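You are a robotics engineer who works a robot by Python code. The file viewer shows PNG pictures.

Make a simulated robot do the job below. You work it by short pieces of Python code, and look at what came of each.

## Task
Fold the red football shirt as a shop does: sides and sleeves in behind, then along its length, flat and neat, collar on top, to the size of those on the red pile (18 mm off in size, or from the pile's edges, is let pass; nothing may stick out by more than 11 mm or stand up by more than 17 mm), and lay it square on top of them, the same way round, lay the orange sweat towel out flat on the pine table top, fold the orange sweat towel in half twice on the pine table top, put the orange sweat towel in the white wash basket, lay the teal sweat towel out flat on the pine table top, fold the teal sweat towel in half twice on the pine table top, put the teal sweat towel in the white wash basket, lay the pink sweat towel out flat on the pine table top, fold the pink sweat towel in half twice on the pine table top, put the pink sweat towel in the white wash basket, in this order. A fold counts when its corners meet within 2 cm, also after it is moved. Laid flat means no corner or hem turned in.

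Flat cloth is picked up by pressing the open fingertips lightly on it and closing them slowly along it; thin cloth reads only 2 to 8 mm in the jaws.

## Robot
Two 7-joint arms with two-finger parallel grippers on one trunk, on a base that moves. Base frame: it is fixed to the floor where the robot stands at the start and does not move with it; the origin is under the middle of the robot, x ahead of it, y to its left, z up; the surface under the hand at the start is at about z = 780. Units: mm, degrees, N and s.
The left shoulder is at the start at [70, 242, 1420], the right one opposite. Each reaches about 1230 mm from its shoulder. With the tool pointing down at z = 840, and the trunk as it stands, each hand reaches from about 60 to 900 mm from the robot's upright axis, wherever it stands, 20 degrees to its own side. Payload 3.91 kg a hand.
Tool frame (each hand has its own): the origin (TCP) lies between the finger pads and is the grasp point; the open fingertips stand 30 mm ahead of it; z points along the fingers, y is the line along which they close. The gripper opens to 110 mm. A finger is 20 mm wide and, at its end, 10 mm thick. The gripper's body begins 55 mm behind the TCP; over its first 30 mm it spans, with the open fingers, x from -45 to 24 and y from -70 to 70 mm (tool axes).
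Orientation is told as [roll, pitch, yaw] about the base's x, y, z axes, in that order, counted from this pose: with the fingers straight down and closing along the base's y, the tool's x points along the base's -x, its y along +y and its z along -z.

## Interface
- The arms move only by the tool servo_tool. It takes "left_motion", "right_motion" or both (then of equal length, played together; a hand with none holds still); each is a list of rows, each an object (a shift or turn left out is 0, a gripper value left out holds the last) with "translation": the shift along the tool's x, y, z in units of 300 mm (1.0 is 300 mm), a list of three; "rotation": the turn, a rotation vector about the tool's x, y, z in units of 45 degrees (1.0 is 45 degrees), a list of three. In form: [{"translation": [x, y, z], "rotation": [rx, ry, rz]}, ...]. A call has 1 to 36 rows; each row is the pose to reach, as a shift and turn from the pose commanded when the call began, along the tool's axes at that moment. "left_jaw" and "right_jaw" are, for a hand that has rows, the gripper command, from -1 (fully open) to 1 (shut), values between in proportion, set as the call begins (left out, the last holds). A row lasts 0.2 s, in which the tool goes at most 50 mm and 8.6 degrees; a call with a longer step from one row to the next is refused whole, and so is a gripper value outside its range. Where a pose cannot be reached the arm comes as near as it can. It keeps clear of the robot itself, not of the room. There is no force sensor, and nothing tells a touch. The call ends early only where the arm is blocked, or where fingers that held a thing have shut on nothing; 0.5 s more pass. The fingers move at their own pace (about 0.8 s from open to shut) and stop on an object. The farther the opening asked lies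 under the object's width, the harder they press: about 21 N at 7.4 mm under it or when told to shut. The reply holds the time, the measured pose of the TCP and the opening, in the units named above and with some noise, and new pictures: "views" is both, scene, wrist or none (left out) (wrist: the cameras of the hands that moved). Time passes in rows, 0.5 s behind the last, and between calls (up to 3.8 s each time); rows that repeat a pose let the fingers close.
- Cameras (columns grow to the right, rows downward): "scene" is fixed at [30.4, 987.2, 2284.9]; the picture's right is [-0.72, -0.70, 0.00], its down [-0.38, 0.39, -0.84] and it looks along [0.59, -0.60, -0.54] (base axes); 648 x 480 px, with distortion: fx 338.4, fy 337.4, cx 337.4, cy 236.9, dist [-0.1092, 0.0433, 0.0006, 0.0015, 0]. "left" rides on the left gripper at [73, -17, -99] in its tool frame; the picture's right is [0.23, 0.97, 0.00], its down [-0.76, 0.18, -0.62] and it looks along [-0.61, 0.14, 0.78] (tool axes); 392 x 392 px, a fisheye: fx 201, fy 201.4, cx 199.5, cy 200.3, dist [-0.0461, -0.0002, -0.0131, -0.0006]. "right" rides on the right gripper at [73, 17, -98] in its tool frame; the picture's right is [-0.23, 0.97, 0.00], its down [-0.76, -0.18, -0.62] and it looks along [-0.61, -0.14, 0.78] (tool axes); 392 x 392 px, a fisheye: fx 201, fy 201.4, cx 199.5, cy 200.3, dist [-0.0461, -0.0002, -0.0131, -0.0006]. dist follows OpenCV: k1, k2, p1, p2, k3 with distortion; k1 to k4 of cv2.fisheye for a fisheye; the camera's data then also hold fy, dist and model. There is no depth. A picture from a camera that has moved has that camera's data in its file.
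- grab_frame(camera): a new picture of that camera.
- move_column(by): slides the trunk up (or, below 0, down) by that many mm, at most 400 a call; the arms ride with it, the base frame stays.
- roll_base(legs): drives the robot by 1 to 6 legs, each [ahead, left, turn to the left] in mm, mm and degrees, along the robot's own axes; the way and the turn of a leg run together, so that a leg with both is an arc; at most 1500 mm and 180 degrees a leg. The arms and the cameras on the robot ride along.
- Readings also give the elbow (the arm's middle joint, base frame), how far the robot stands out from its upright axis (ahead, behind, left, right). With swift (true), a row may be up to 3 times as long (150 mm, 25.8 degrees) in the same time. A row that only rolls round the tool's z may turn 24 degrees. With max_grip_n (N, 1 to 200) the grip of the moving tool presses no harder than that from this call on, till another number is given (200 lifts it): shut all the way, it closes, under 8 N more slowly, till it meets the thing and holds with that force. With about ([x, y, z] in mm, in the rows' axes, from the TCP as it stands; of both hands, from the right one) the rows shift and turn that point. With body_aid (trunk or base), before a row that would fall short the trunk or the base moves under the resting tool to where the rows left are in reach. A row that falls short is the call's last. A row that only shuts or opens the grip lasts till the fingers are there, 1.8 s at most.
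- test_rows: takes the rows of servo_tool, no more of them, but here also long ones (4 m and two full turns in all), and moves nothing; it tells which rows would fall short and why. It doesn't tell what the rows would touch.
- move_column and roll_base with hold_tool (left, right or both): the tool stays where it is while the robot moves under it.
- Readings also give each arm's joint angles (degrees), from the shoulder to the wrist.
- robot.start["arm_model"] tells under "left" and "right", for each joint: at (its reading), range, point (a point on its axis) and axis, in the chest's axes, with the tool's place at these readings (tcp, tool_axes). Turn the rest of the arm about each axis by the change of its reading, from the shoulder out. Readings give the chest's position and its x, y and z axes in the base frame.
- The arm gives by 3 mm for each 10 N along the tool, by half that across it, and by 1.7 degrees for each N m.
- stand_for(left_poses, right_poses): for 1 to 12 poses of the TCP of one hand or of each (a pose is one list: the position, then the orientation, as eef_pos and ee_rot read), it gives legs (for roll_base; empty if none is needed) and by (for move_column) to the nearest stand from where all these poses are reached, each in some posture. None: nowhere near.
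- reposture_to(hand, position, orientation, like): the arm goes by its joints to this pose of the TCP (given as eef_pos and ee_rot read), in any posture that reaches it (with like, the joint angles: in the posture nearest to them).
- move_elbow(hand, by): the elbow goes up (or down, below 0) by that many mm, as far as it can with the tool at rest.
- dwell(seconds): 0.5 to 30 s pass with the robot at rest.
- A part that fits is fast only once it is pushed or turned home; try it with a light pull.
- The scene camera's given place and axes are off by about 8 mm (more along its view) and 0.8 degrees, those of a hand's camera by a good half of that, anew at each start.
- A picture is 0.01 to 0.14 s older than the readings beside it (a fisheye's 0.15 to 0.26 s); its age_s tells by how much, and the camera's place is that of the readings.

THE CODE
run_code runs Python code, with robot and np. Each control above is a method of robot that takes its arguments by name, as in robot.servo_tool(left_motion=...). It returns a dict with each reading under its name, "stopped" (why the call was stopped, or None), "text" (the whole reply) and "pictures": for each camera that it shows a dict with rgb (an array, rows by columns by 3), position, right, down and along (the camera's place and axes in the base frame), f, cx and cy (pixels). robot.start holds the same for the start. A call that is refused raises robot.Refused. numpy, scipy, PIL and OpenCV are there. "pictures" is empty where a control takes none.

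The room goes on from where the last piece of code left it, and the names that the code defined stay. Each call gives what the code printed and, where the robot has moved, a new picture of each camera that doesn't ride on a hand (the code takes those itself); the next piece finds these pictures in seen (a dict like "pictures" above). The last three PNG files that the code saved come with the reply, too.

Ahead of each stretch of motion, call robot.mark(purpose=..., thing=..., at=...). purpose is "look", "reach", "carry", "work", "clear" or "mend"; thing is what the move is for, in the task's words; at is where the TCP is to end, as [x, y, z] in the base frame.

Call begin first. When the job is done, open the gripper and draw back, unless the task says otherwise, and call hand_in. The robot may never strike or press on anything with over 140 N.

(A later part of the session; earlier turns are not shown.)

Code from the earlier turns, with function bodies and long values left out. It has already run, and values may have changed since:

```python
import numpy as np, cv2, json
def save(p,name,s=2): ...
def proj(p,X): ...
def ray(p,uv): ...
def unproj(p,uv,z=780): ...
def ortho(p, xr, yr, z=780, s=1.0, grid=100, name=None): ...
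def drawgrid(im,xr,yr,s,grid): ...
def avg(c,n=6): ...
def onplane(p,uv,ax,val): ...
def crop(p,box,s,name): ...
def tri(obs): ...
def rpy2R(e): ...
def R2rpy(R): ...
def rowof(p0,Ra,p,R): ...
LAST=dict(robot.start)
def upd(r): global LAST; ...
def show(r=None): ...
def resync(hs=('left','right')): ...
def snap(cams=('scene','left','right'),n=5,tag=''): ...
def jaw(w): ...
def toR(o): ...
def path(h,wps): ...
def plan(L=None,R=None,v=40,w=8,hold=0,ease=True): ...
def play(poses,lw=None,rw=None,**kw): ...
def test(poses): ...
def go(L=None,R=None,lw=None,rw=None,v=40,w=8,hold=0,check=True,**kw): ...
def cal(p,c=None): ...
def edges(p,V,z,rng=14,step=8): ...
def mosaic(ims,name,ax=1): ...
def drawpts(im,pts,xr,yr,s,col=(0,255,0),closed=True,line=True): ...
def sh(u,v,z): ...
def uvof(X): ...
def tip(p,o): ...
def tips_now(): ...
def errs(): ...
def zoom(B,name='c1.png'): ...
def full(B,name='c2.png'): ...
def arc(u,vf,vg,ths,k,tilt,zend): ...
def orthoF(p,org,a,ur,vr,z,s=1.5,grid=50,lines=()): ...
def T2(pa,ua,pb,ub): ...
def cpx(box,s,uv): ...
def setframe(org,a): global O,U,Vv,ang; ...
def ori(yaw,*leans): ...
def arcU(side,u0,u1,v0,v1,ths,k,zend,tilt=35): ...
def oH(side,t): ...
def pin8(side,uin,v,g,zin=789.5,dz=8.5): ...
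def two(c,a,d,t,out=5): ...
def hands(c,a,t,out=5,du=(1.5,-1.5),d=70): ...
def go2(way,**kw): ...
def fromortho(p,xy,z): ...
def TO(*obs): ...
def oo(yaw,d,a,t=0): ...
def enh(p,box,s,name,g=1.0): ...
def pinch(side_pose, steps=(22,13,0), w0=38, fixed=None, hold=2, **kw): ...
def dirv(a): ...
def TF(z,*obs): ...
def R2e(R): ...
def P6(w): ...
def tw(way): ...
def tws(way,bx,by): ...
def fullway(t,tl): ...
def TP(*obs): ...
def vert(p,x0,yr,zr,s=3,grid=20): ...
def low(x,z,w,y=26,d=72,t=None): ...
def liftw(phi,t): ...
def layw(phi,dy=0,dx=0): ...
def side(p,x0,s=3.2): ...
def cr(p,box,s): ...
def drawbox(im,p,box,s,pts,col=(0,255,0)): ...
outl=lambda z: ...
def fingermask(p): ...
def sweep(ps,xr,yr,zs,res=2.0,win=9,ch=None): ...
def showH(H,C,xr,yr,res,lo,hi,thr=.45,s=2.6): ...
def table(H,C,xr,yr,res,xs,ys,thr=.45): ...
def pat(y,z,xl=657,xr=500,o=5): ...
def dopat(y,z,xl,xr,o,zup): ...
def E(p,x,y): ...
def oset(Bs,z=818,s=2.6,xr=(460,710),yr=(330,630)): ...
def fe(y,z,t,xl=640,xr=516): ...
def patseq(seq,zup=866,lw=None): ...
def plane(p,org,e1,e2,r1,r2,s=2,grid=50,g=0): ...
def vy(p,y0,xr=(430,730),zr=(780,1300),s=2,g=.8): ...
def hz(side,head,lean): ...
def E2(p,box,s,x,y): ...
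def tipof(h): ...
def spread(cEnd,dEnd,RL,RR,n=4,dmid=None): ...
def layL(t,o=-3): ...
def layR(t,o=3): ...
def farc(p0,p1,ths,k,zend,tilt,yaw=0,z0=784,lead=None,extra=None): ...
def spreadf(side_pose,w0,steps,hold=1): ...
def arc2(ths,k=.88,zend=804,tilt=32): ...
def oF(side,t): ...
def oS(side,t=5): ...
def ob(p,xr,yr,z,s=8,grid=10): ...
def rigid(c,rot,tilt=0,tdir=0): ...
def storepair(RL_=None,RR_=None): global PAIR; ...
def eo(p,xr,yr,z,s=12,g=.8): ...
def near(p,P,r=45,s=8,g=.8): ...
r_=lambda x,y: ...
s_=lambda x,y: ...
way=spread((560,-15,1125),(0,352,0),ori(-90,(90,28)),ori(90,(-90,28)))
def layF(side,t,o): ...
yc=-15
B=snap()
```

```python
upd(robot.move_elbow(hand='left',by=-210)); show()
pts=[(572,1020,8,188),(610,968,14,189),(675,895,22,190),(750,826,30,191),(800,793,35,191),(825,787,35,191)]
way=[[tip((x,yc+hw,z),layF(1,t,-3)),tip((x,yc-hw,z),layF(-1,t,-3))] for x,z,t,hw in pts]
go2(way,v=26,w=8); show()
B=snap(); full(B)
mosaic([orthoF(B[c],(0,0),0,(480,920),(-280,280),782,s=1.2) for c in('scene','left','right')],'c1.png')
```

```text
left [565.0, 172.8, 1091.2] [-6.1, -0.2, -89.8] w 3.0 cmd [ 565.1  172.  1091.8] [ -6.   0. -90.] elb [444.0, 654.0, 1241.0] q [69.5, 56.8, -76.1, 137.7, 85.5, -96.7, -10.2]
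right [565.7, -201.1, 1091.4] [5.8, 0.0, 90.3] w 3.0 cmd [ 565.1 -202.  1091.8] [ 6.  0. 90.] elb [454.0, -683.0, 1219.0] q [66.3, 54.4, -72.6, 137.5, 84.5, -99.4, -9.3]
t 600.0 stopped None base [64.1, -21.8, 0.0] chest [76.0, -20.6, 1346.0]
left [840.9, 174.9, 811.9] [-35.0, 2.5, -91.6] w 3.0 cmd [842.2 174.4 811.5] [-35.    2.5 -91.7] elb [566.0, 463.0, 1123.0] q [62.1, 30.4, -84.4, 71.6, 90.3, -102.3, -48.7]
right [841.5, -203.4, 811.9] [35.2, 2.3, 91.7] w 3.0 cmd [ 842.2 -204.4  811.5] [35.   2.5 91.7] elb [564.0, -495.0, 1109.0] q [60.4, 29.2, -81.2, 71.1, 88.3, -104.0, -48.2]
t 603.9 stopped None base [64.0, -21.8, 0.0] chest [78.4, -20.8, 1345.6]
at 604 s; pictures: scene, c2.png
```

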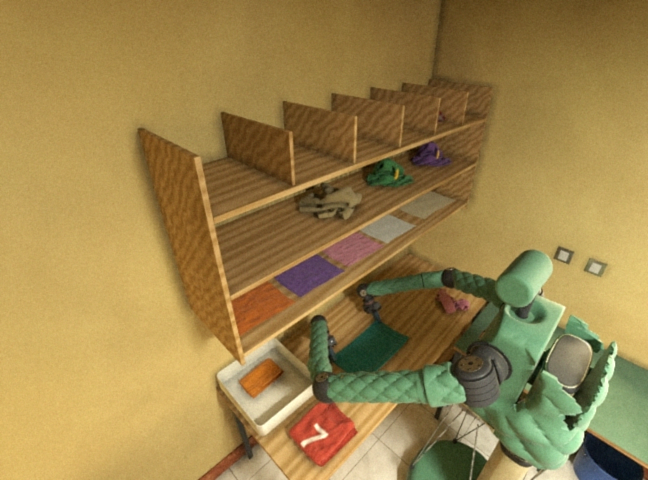

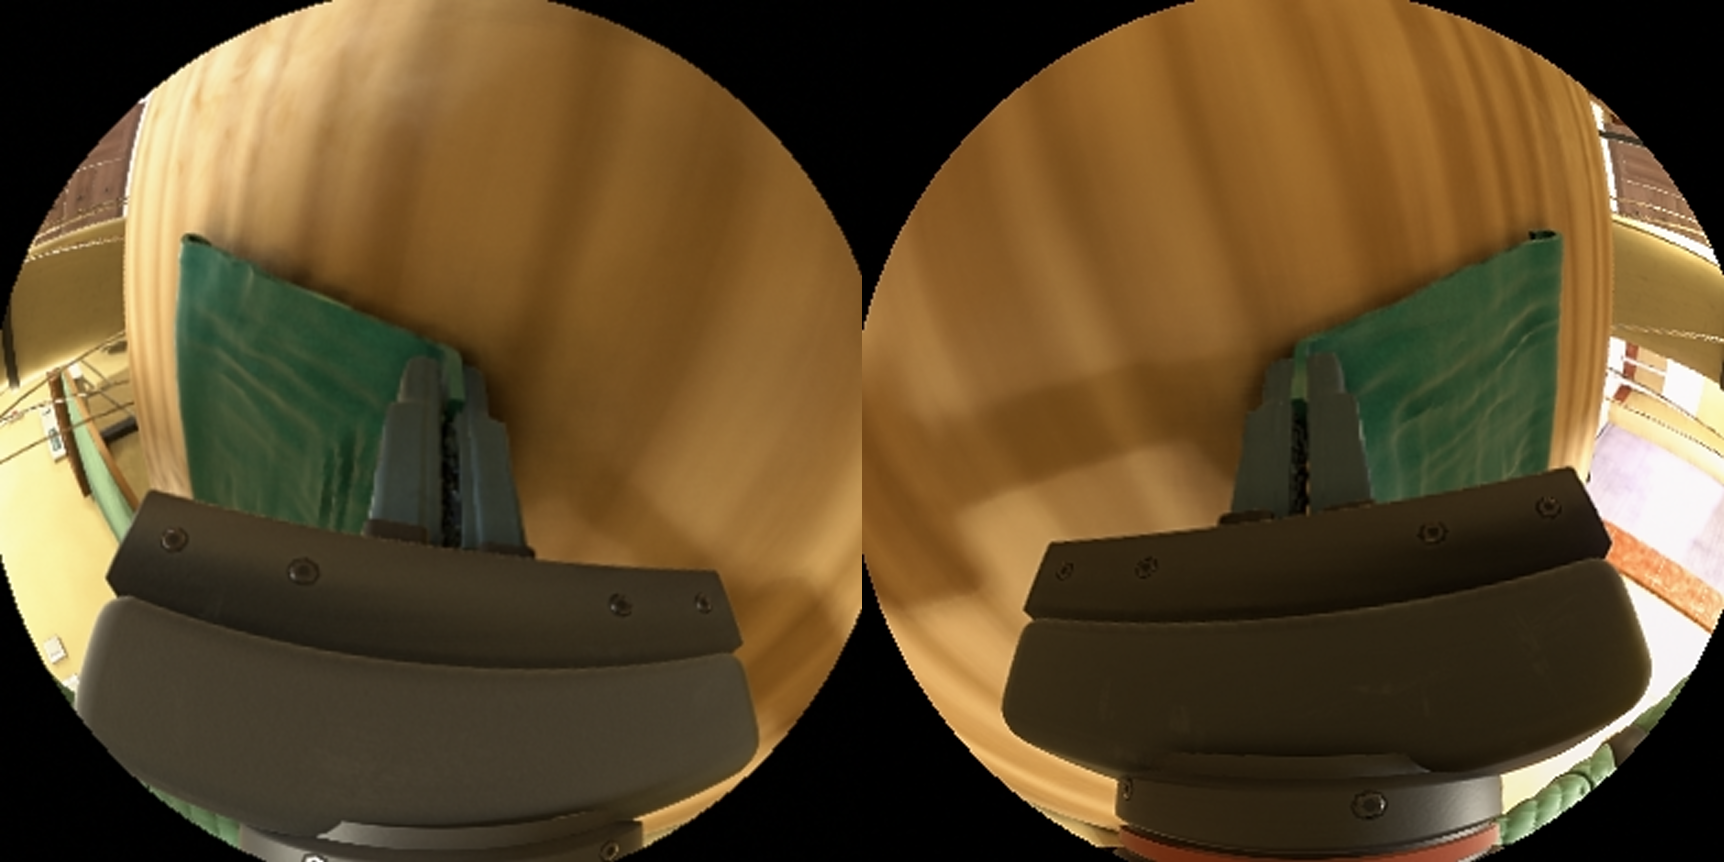

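View /workdir/runs/start0/c1.png

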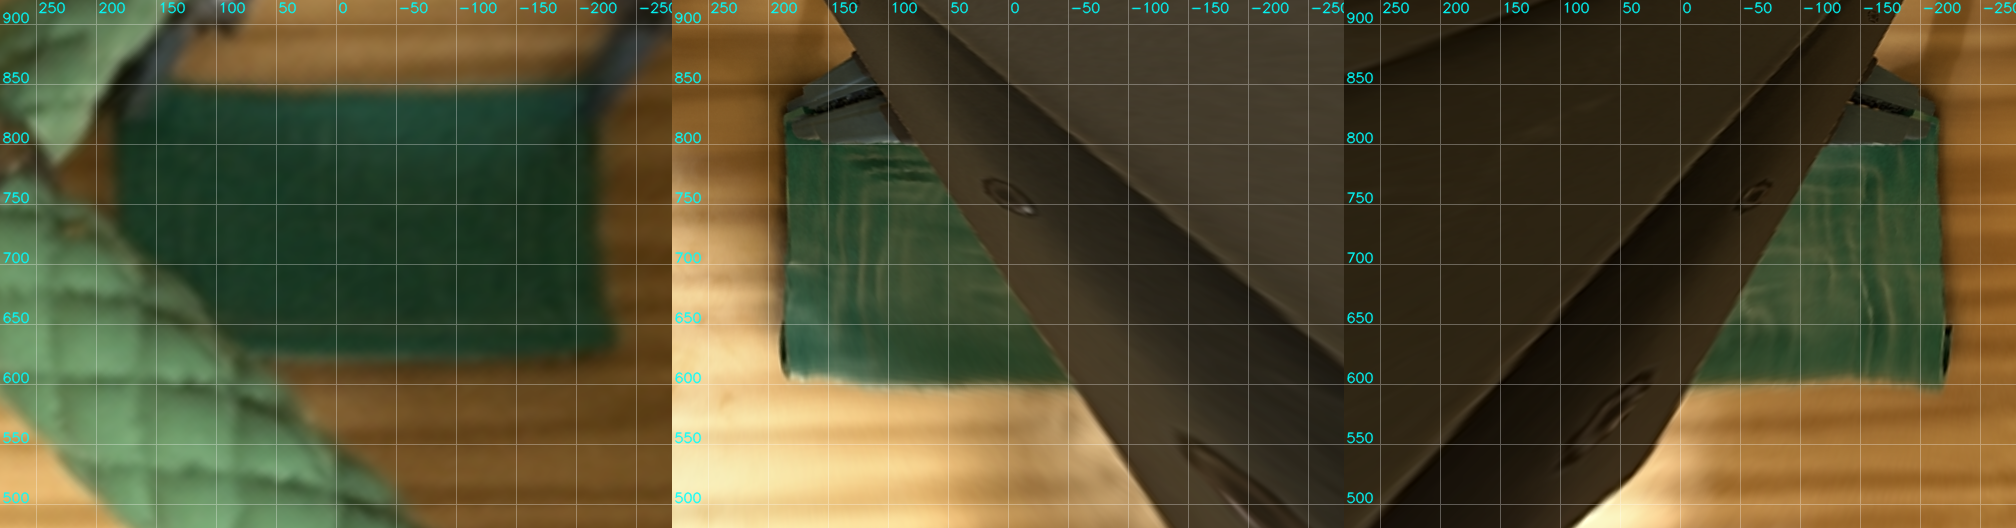

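```python
def mk(pts): return [[tip((x,yc+hw,z),layF(1,t,o)),tip((x,yc-hw,z),layF(-1,t,o))] for x,z,t,hw,o in pts]
for xe,te,oe in((500,-30,0),(510,-25,0),(510,-25,6),(520,-20,5)):
    pts=[(812,850,22,190,-2),(790,935,2,189,0),(762,1005,-18,189,0),(715,990,-22,189,0),(630,905,te,190,oe),(xe+40,822,te,191,oe),(xe,788,te,191,oe)]
    way=mk(pts); print(xe,te,oe,test(plan([w[0] for w in way],[w[1] for w in way],28,8))[:330])
```

```text
500 -30 0 every row is in reach
510 -25 0 every row is in reach
510 -25 6 every row is in reach
520 -20 5 every row is in reach
at 604 s; pictures: scene
```

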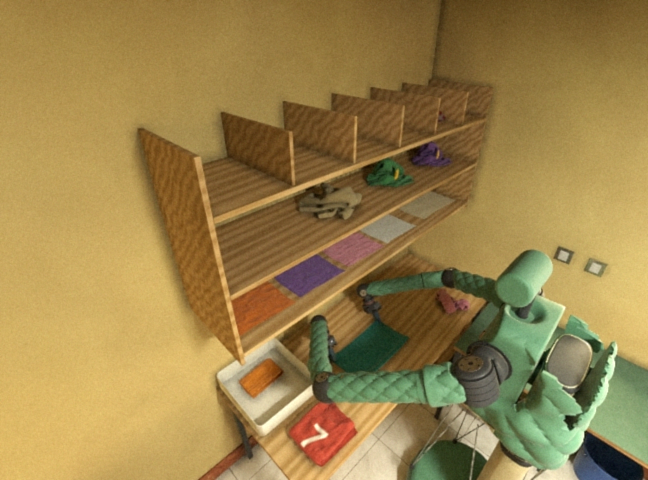

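```python
robot.mark(purpose='mend',thing='teal sweat towel: hem tucked under',at=[745,yc+189,1030])
way=mk([(812,850,22,190,-2),(790,930,2,189,0),(755,1000,-18,189,0)])
go2(way,v=28,w=8); show()
B=snap(); full(B)
```

```text
left [745.5, 174.5, 1028.1] [17.8, 0.0, -90.0] w 3.0 cmd [ 745.7  174.  1028.5] [ 18.   0. -90.] elb [468.0, 629.0, 1217.0] q [67.7, 52.7, -79.8, 123.4, 57.4, -84.5, -19.9]
right [745.9, -203.6, 1028.1] [-17.6, -0.1, 90.3] w 3.0 cmd [ 745.7 -204.  1028.5] [-18.   0.  90.] elb [474.0, -661.0, 1199.0] q [65.2, 50.9, -76.8, 123.1, 56.7, -86.6, -20.3]
t 606.4 stopped None base [64.1, -21.8, 0.0] chest [76.7, -20.8, 1345.7]
at 607 s; pictures: scene, c2.png
```

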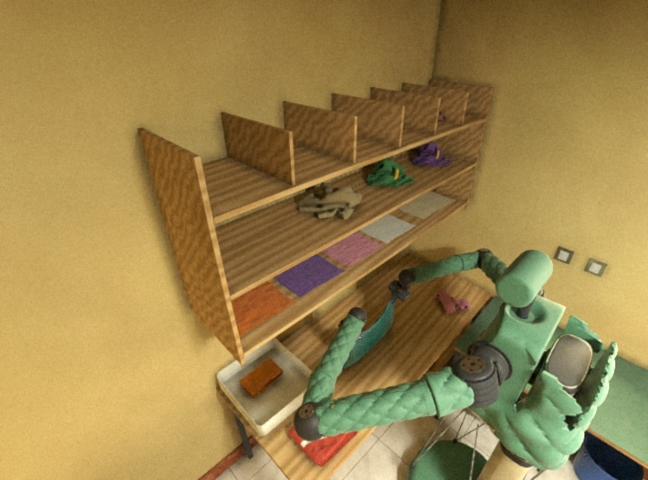

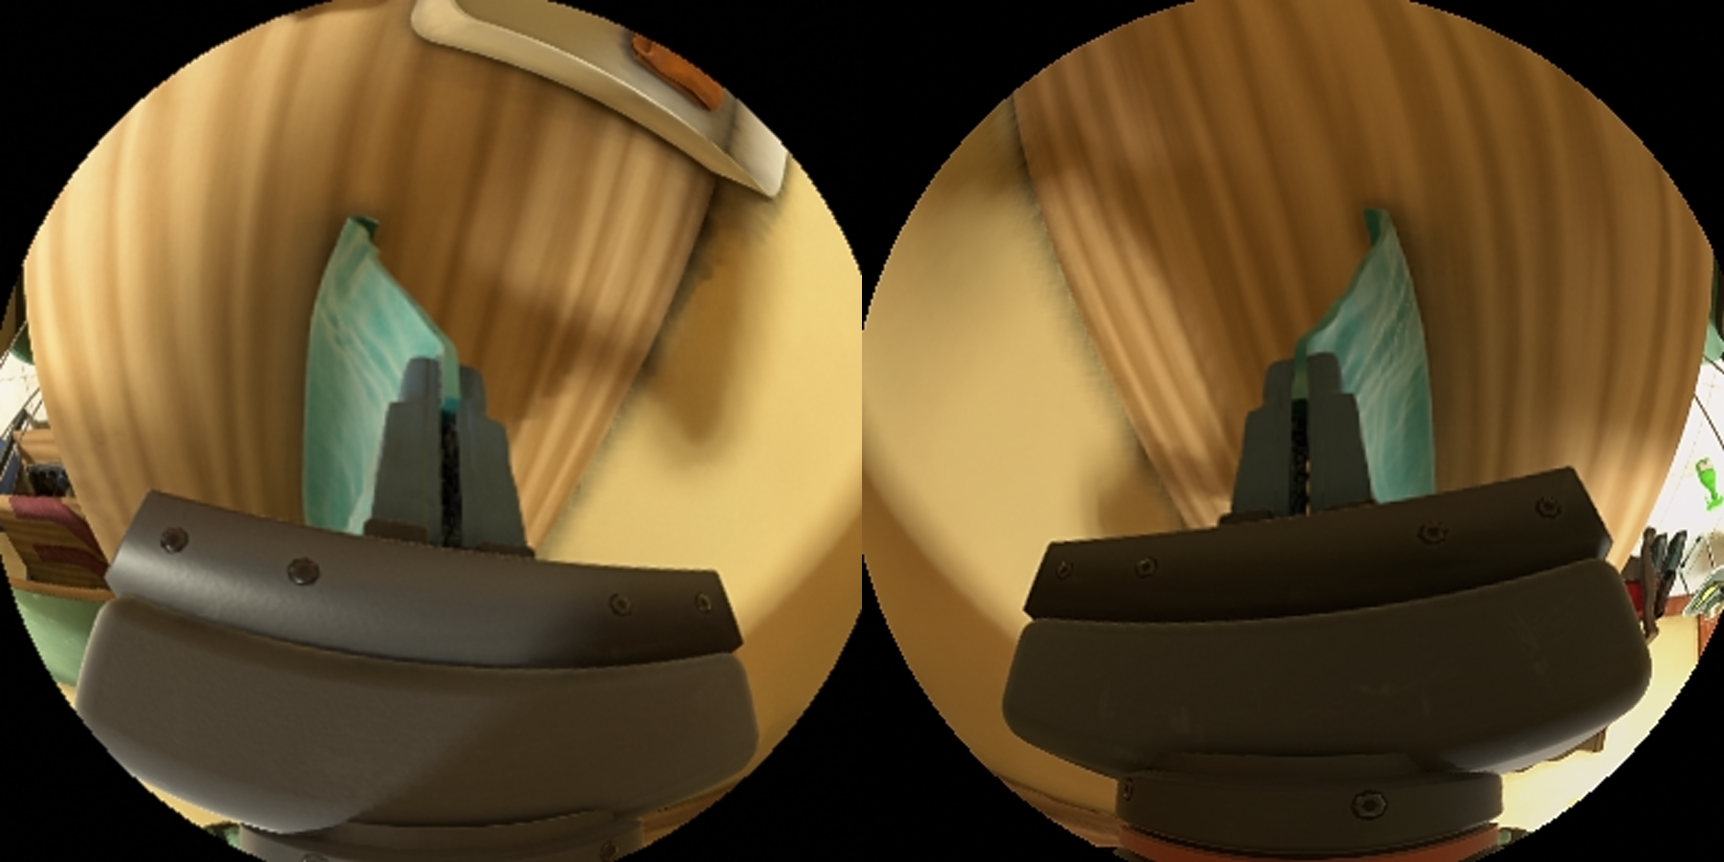

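```python
robot.mark(purpose='work',thing='teal sweat towel: lay it out flat',at=[480,yc+191,812])
way=mk([(705,975,-22,189,0),(625,900,-30,190,0),(540,822,-30,191,0),(505,794,-30,191,0),(492,788,-30,191,0)])
go2(way,v=28,w=8); show()
B=snap(); full(B)
mosaic([orthoF(B[c],(0,0),0,(420,860),(-280,280),782,s=1.2) for c in('scene','left','right')],'c1.png')
```

```text
left [476.7, 176.8, 813.7] [30.2, 0.1, -90.0] w 3.0 cmd [477. 176. 814.] [ 30.   0. -90.] elb [339.0, 661.0, 1102.0] q [40.6, 58.0, -98.1, 138.4, 3.3, -80.0, 3.7]
right [477.5, -206.0, 813.5] [-29.8, 0.0, 90.2] w 3.0 cmd [ 477. -206.  814.] [-30.   0.  90.] elb [336.0, -694.0, 1086.0] q [38.2, 56.5, -95.1, 138.1, 3.9, -81.2, 2.0]
t 610.0 stopped None base [64.1, -21.8, 0.0] chest [72.5, -20.9, 1345.8]
at 610 s; pictures: scene, c2.png
```

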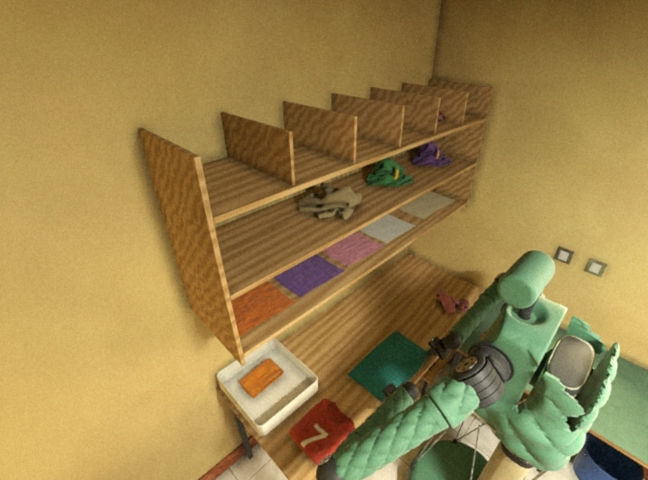

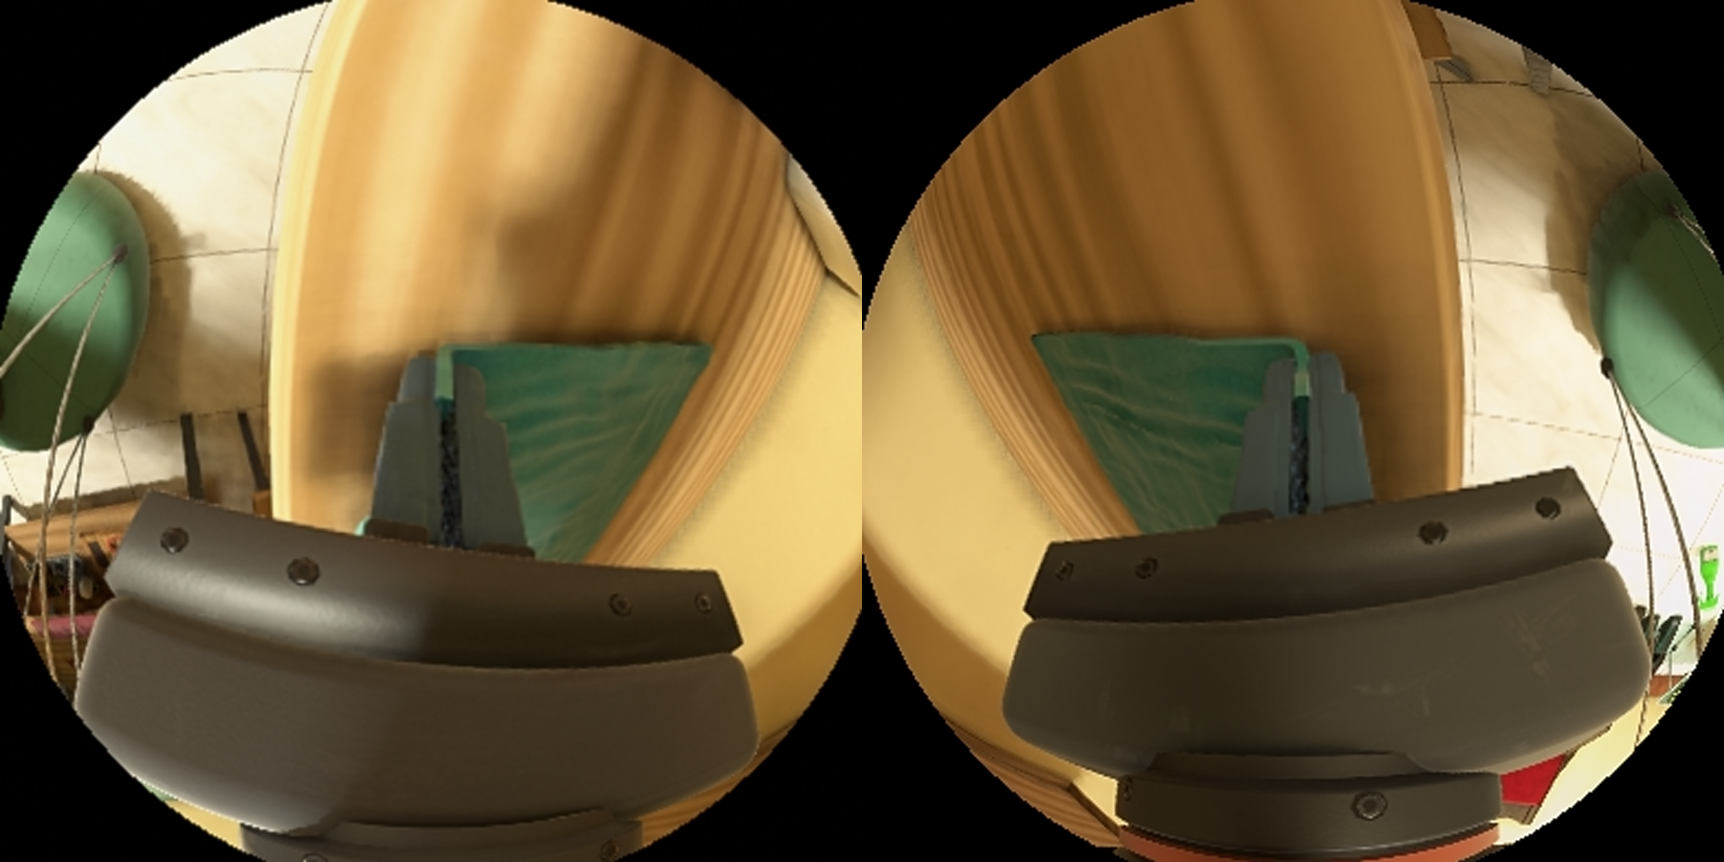

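View /workdir/runs/start0/c1.png

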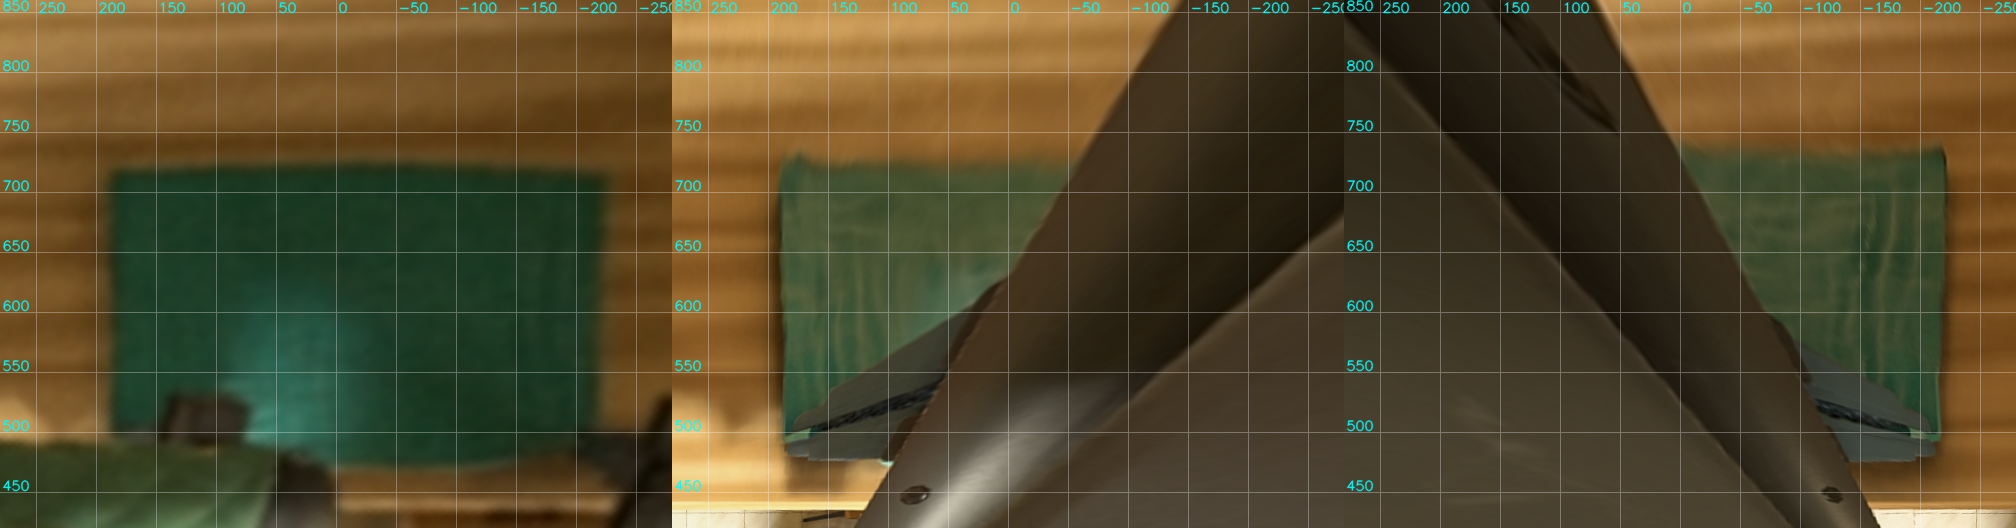

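```python
robot.mark(purpose='clear',thing='teal sweat towel',at=[474,yc+191,825])
go(L=[tip((476,yc+191,791),layF(1,-8,0))],R=[tip((476,yc-191,791),layF(-1,-8,0))],lw=42,rw=42,v=20,w=8,hold=1); show()
B0=snap(('left','right'))
robot.mark(purpose='reach',thing='teal sweat towel: corners of the right edge',at=[485,-190,812])
go(L=[tip((478,172,830),ori(-85)),tip((520,110,905),ori(-55)),tip((540,20,925),ori(-25))],R=[tip((480,-205,830),ori(85)),tip((570,-205,885),ori(55)),tip((670,-200,890),ori(20))],lw=42,rw=42,v=45,w=8.4); show()
B1=snap()
mosaic([orthoF(b[c],(0,0),0,(430,780),(-260,230),783,s=1.4) for b,c in((B1,'scene'),(B1,'left'),(B1,'right'))],'c2.png')
mosaic([eo(B0['left'],(430,550),(120,220),785,s=6),eo(B0['right'],(430,550),(-250,-150),785,s=6)],'c1.png')
```

```text
left [471.9, 176.7, 819.7] [8.0, 0.1, -89.9] w 42.1 cmd [471.8 176.  820.7] [  8.   0. -90.] elb [364.0, 659.0, 1121.0] q [46.0, 57.7, -94.2, 136.7, 34.7, -79.7, -4.3]
right [472.3, -205.7, 820.0] [-8.1, -0.1, 90.0] w 42.1 cmd [ 471.8 -206.   820.7] [-8.  0. 90.] elb [364.0, -692.0, 1106.0] q [43.9, 56.1, -91.9, 136.5, 34.3, -81.4, -4.6]
t 611.3 stopped None base [63.9, -21.8, 0.0] chest [74.0, -20.9, 1345.2]
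left [540.3, 20.4, 954.1] [0.3, 0.1, -25.0] w 42.1 cmd [540.  20. 955.] [  0.   0. -25.] elb [494.0, 512.0, 1063.0] q [50.5, 36.3, -76.7, 132.8, 58.5, -102.4, 64.3]
right [670.7, -199.4, 919.8] [0.1, -0.1, 20.1] w 42.1 cmd [ 670. -200.  920.] [ 0.  0. 20.] elb [439.0, -647.0, 1113.0] q [50.7, 48.8, -71.4, 120.9, 62.0, -91.9, 47.2]
t 614.5 stopped None base [64.1, -21.8, 0.0] chest [76.4, -22.2, 1346.1]
at 615 s; pictures: scene, c1.png
```

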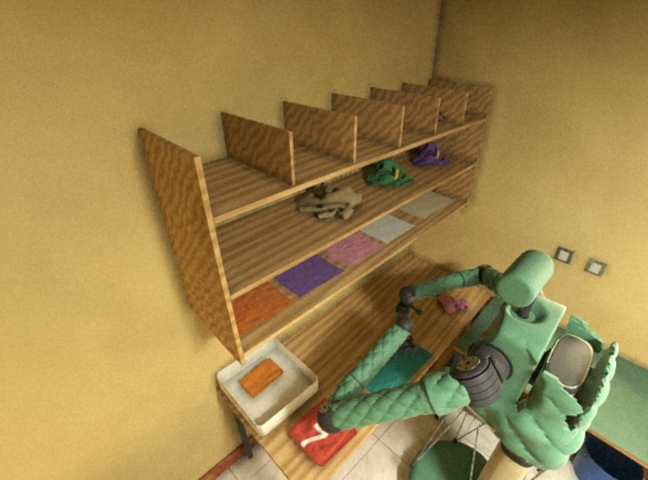

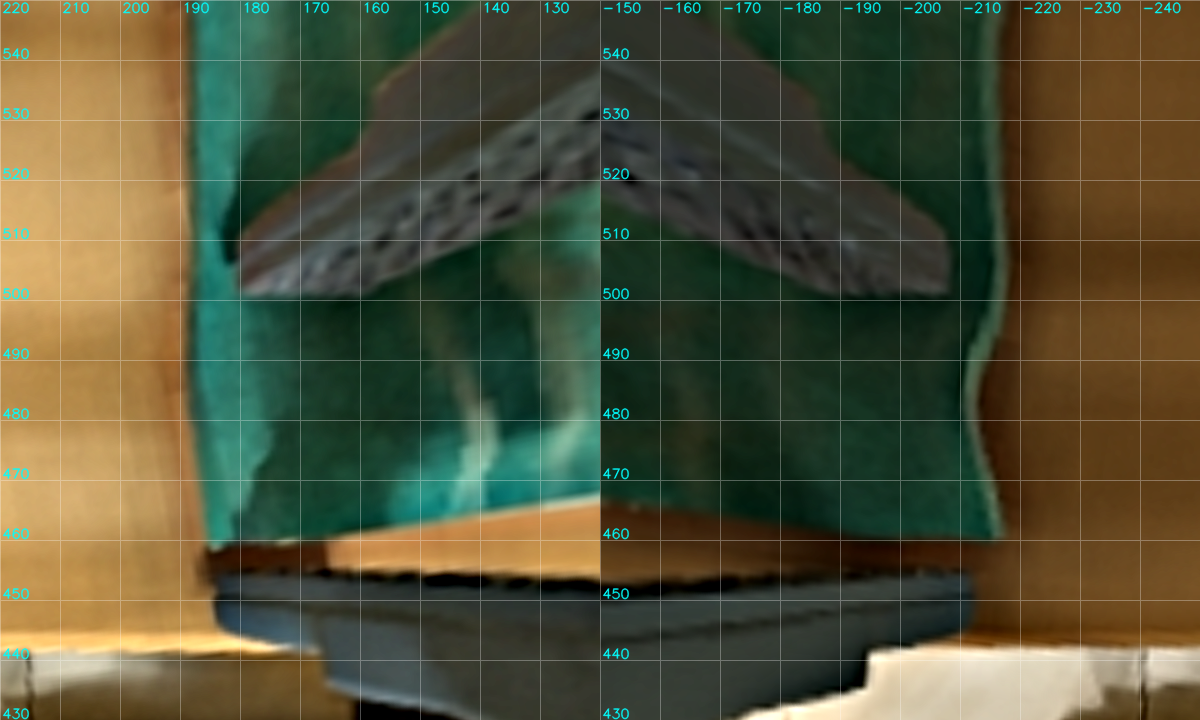

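View /workdir/runs/start0/c2.png

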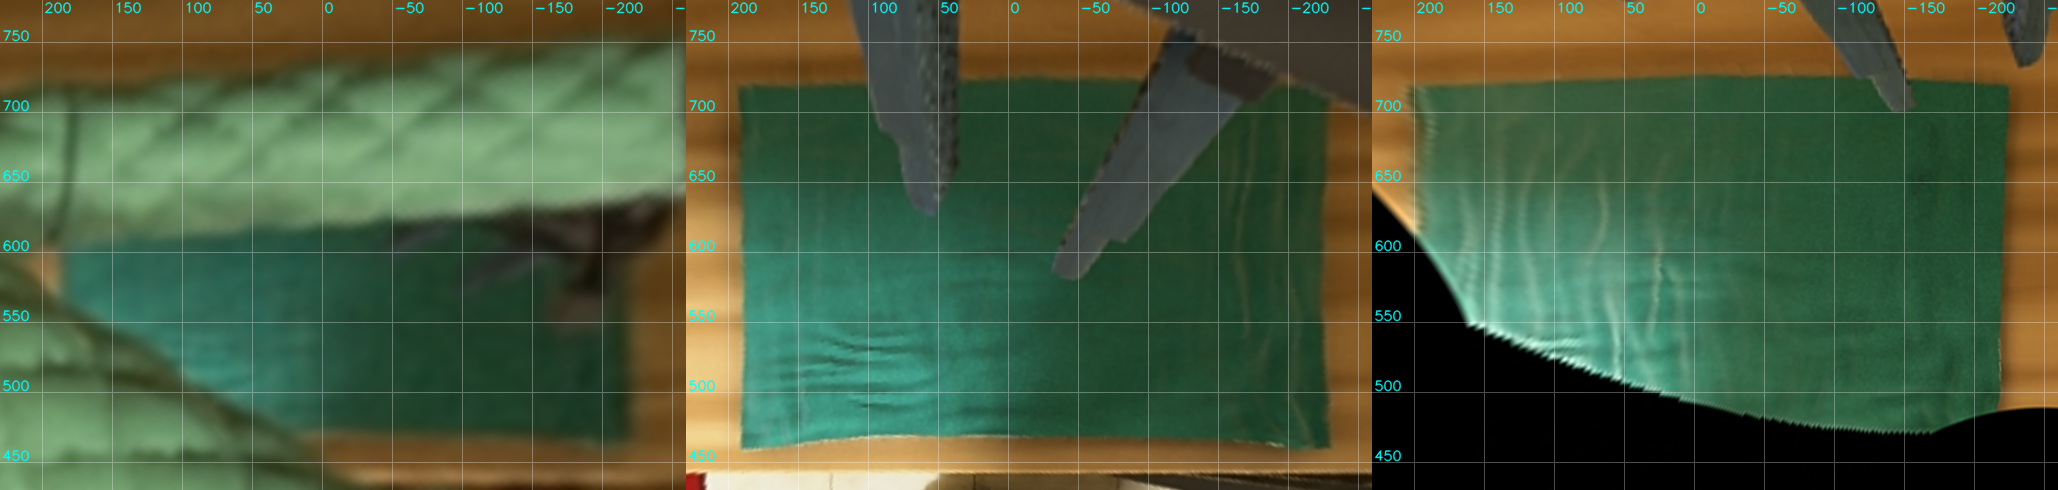

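```python
go(L=[tip((500,-120,890),ori(-8)),tip((480,-192,835),ori(0))],R=[tip((690,-200,865),ori(8)),tip((698,-198,835),ori(0))],lw=40,rw=40,v=45,w=8.4); show()
B2=snap(('left','right'))
mosaic([eo(B2['left'],(440,560),(-250,-150),784,s=6),eo(B2['right'],(630,750),(-250,-150),784,s=6)],'c1.png')
```

```text
left [480.0, -191.0, 863.6] [0.1, 0.1, -0.1] w 38.9 cmd [ 480. -192.  865.] [0. 0. 0.] elb [533.0, 303.0, 987.0] q [47.8, 12.6, -88.6, 117.5, 48.9, -101.0, 100.2]
right [698.4, -197.2, 864.7] [0.1, 0.2, 0.0] w 39.2 cmd [ 698. -198.  865.] [ 0.  0. -0.] elb [437.0, -626.0, 1080.0] q [46.8, 45.7, -70.2, 114.2, 58.2, -90.0, 63.3]
t 616.6 stopped None base [64.1, -21.8, 0.0] chest [76.4, -24.2, 1345.9]
at 617 s; pictures: scene, c1.png
```

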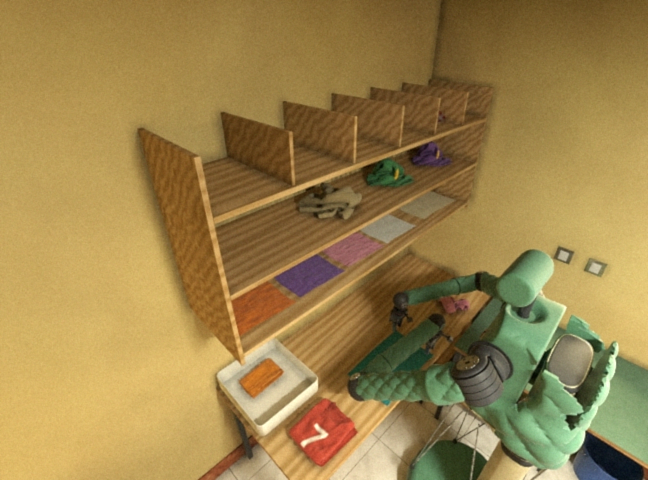

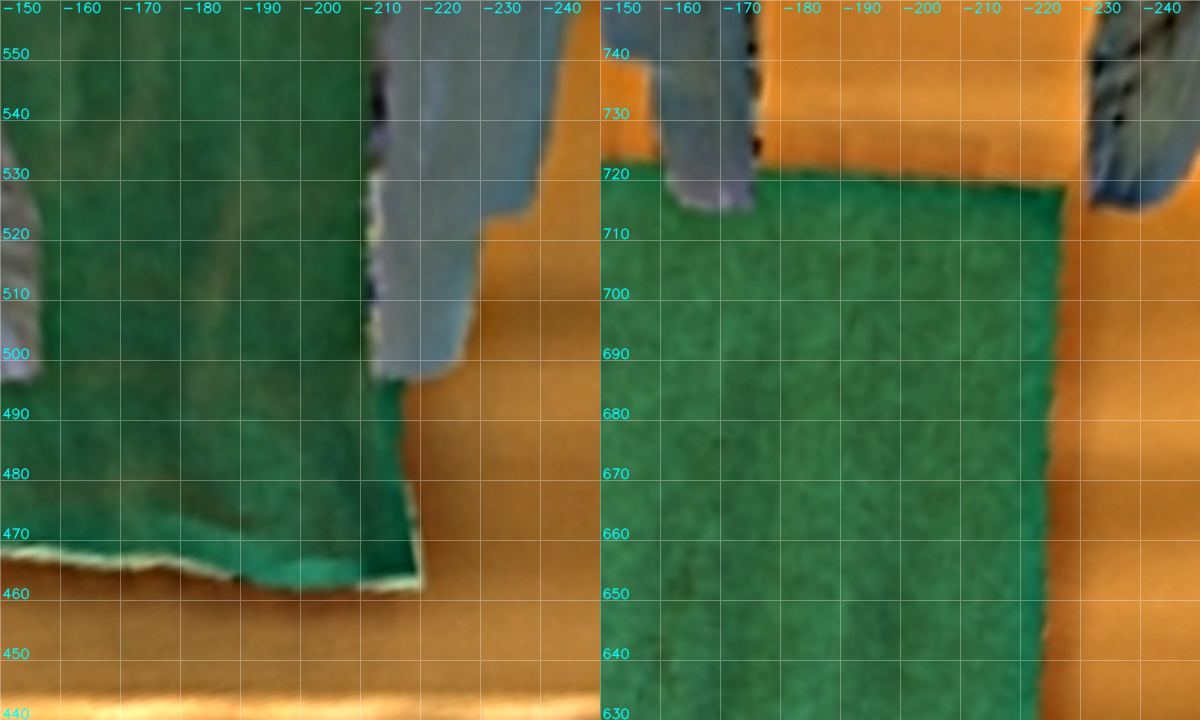

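```python
R0=ori(0)
pL=np.array([481,-191,781.]); pR=np.array([699,-200,781.])
go(L=[tip(pL+[0,0,18],R0),tip(pL,R0)],R=[tip(pR+[0,0,18],R0),tip(pR,R0)],v=30)
pinch({'left':(pL,R0),'right':(pR,R0)},steps=(24,13,0),w0=40,fixed={'left':dirv(90),'right':dirv(90)},hold=1); show()
B1=snap(('left','right'))
assert LAST['left_width']>2 and LAST['right_width']>2
robot.mark(purpose='work',thing='teal sweat towel: first fold',at=[479,158,825])
gL0=tipof('left'); gR0=tipof('right'); gL1=(479,143); gR1=(698,147)
ths=[15,35,60,90,120,145,162]
aL=farc(gL0,gL1,ths,.8,797,32,lead=90); aR=farc(gR0,gR1,ths,.8,797,32,lead=90)
go(L=aL,R=aR,v=32,w=8); show()
B=snap(); full(B)
mosaic([orthoF(B[c],(0,0),0,(430,780),(-80,240),784,s=2) for c in('left','right')],'c1.png')
```

```text
left [481.3, -173.6, 813.4] [-0.1, 0.2, -0.3] w 5.9 cmd [ 481. -173.  811.] [0. 0. 0.] elb [517.0, 327.0, 976.0] q [45.8, 15.2, -90.8, 115.3, 45.8, -96.3, 97.5]
right [700.0, -182.3, 813.4] [0.1, 0.0, 0.0] w 6.2 cmd [ 699. -182.  811.] [0. 0. 0.] elb [436.0, -607.0, 1055.0] q [44.3, 43.1, -71.6, 110.1, 54.4, -87.0, 62.4]
t 619.9 stopped None base [64.1, -21.8, 0.0] chest [74.8, -24.2, 1346.1]
left [479.1, 150.5, 860.2] [-27.7, 0.0, 0.1] w 4.6 cmd [479.  149.3 861.3] [-27.9   0.    0. ] elb [298.0, 693.0, 1136.0] q [35.9, 64.4, -77.6, 136.1, 56.7, -54.9, 69.0]
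right [698.1, 154.6, 862.6] [-27.9, 0.0, 0.1] w 4.3 cmd [698.  153.  862.9] [-27.9   0.    0. ] elb [652.0, -238.0, 1184.0] q [73.5, 1.1, -105.1, 86.3, 73.2, -101.8, 89.8]
t 624.0 stopped None base [64.1, -21.7, 0.0] chest [76.4, -15.2, 1346.4]
at 624 s; pictures: scene, c2.png, c1.png
```

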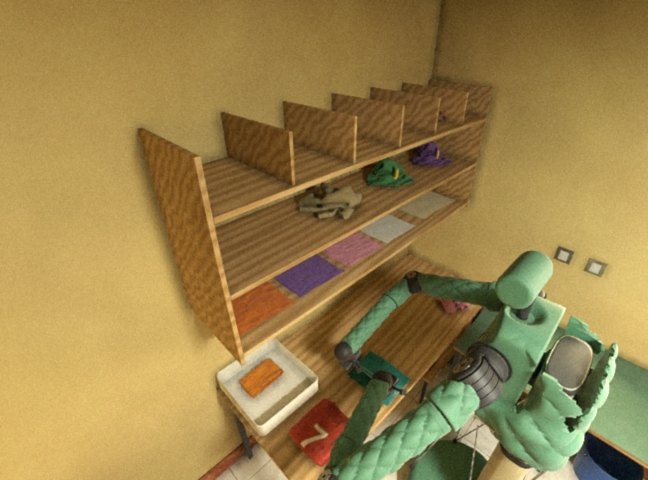

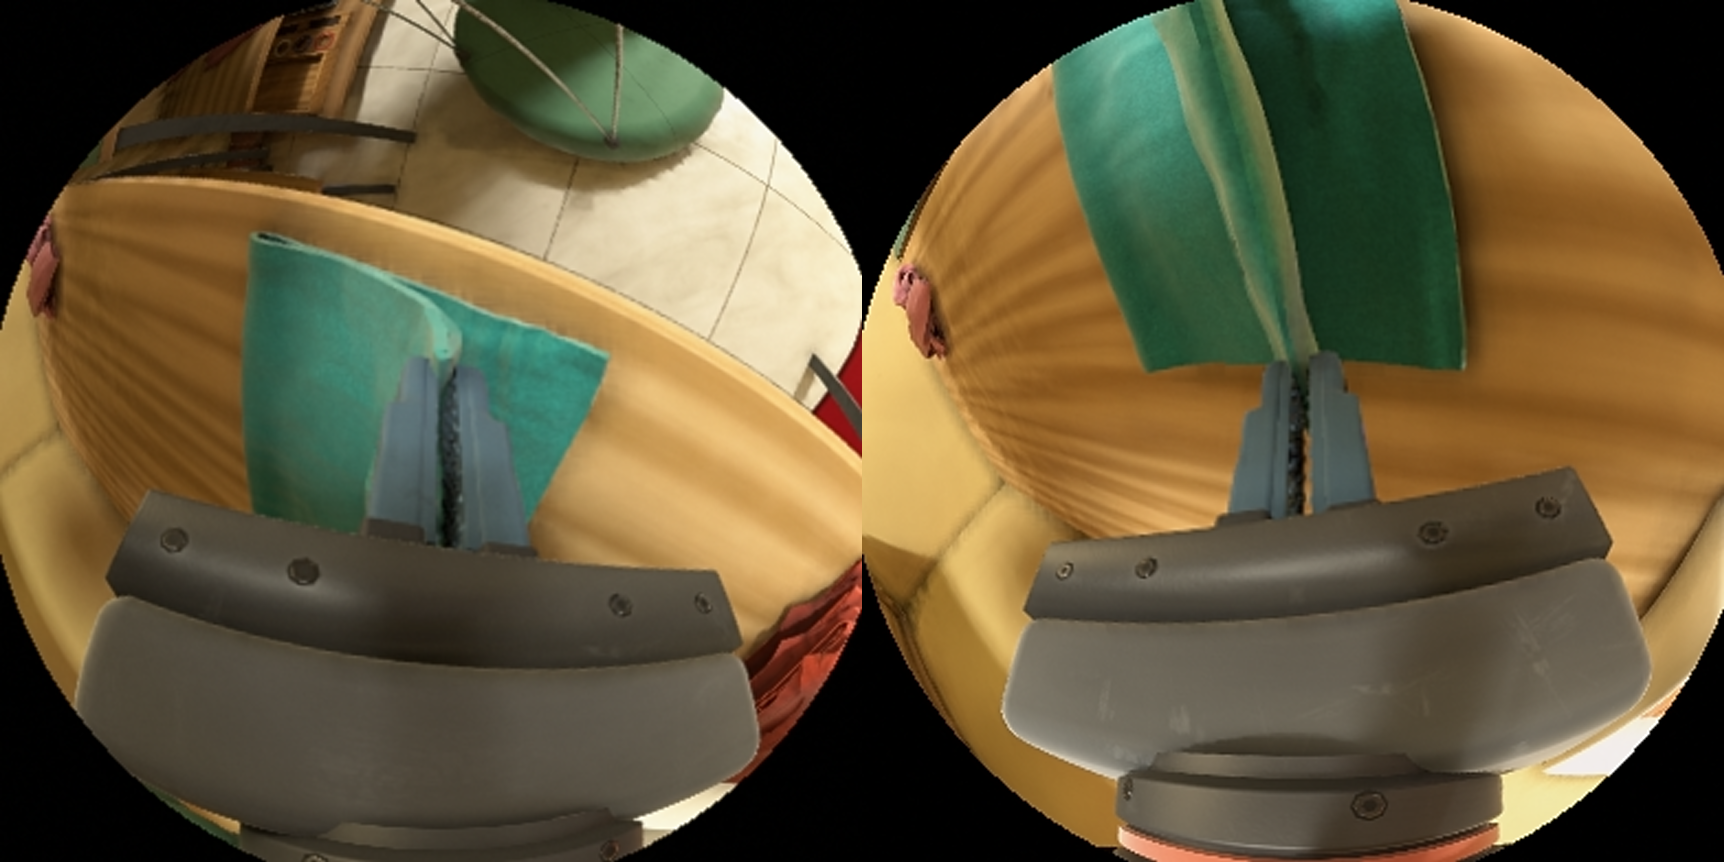

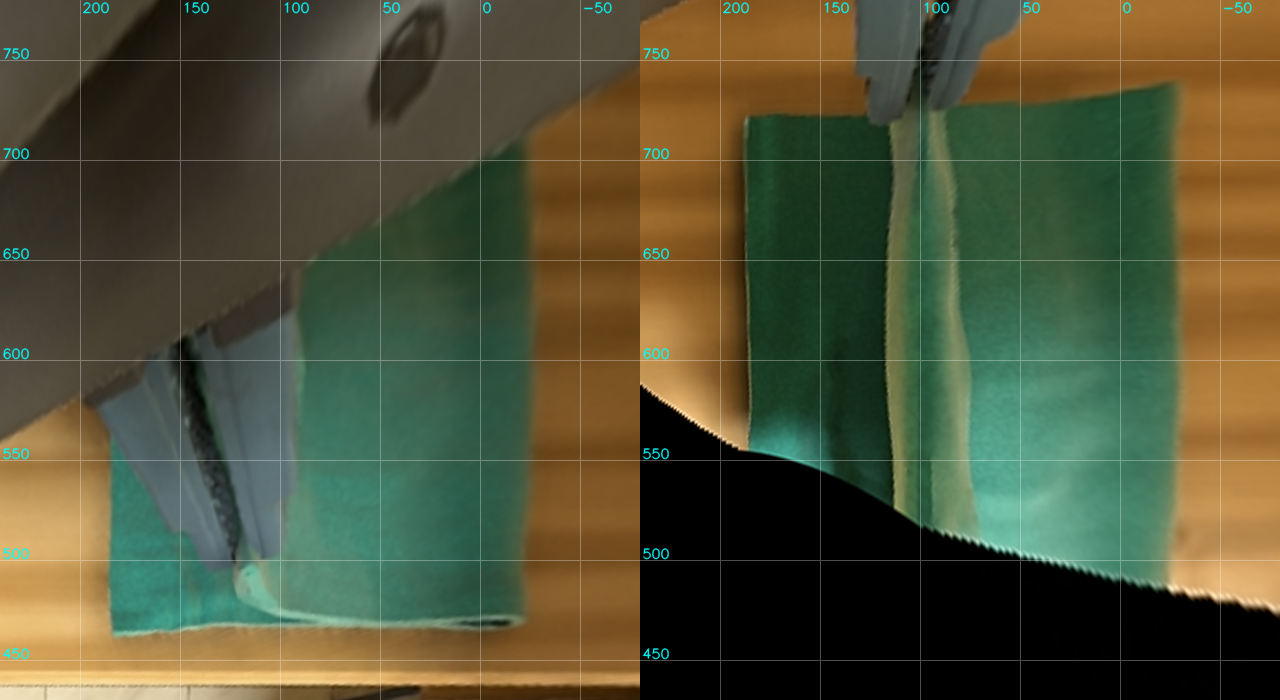

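```python
qL=np.array([482,140,798.]); qR=np.array([701,143,798.]); Rs=ori(0,(-90,5))
go(L=[tip(qL,ori(0,(90,32)))],R=[tip(qR,ori(0,(90,32)))],v=20)
go(L=[tip(qL+[0,8,6],ori(0,(90,24)))],R=[tip(qR+[0,8,6],ori(0,(90,24)))],lw=36,rw=36,v=20,w=8,hold=1)
B0=snap(('left','right'))
robot.mark(purpose='work',thing='teal sweat towel: turn the hem out',at=[484,105,815])
go(L=[tip(qL+[0,10,30],ori(0,(90,10))),tip(qL+[3,-28,34],Rs)],R=[tip(qR+[0,10,30],ori(0,(90,10))),tip(qR+[-3,-28,34],Rs)],v=30,w=8); show()
B1=snap(('left','right'))
mosaic([enh(B1[h],(70,40,330,240),3,None,g=.6) for h in('left','right')],'c1.png')
mosaic([eo(B1['left'],(440,600),(60,220),788,s=4.5),eo(B1['right'],(590,750),(60,220),788,s=4.5)],'c2.png')
```

```text
left [484.3, 110.9, 861.2] [5.0, -0.1, 0.1] w 36.5 cmd [485.  109.4 861.9] [5. 0. 0.] elb [412.0, 590.0, 1060.1] q [43.4, 46.7, -83.6, 135.3, 46.9, -97.2, 86.0]
right [698.6, 113.2, 862.2] [4.9, -0.2, 0.1] w 36.5 cmd [698.  112.4 861.9] [5. 0. 0.] elb [624.0, -392.0, 1150.0] q [68.5, 17.6, -97.1, 100.9, 66.6, -76.1, 86.3]
t 628.4 stopped None base [64.1, -21.7, 0.0] chest [77.1, -19.1, 1346.0]
at 628 s; pictures: scene, c1.png, c2.png
```

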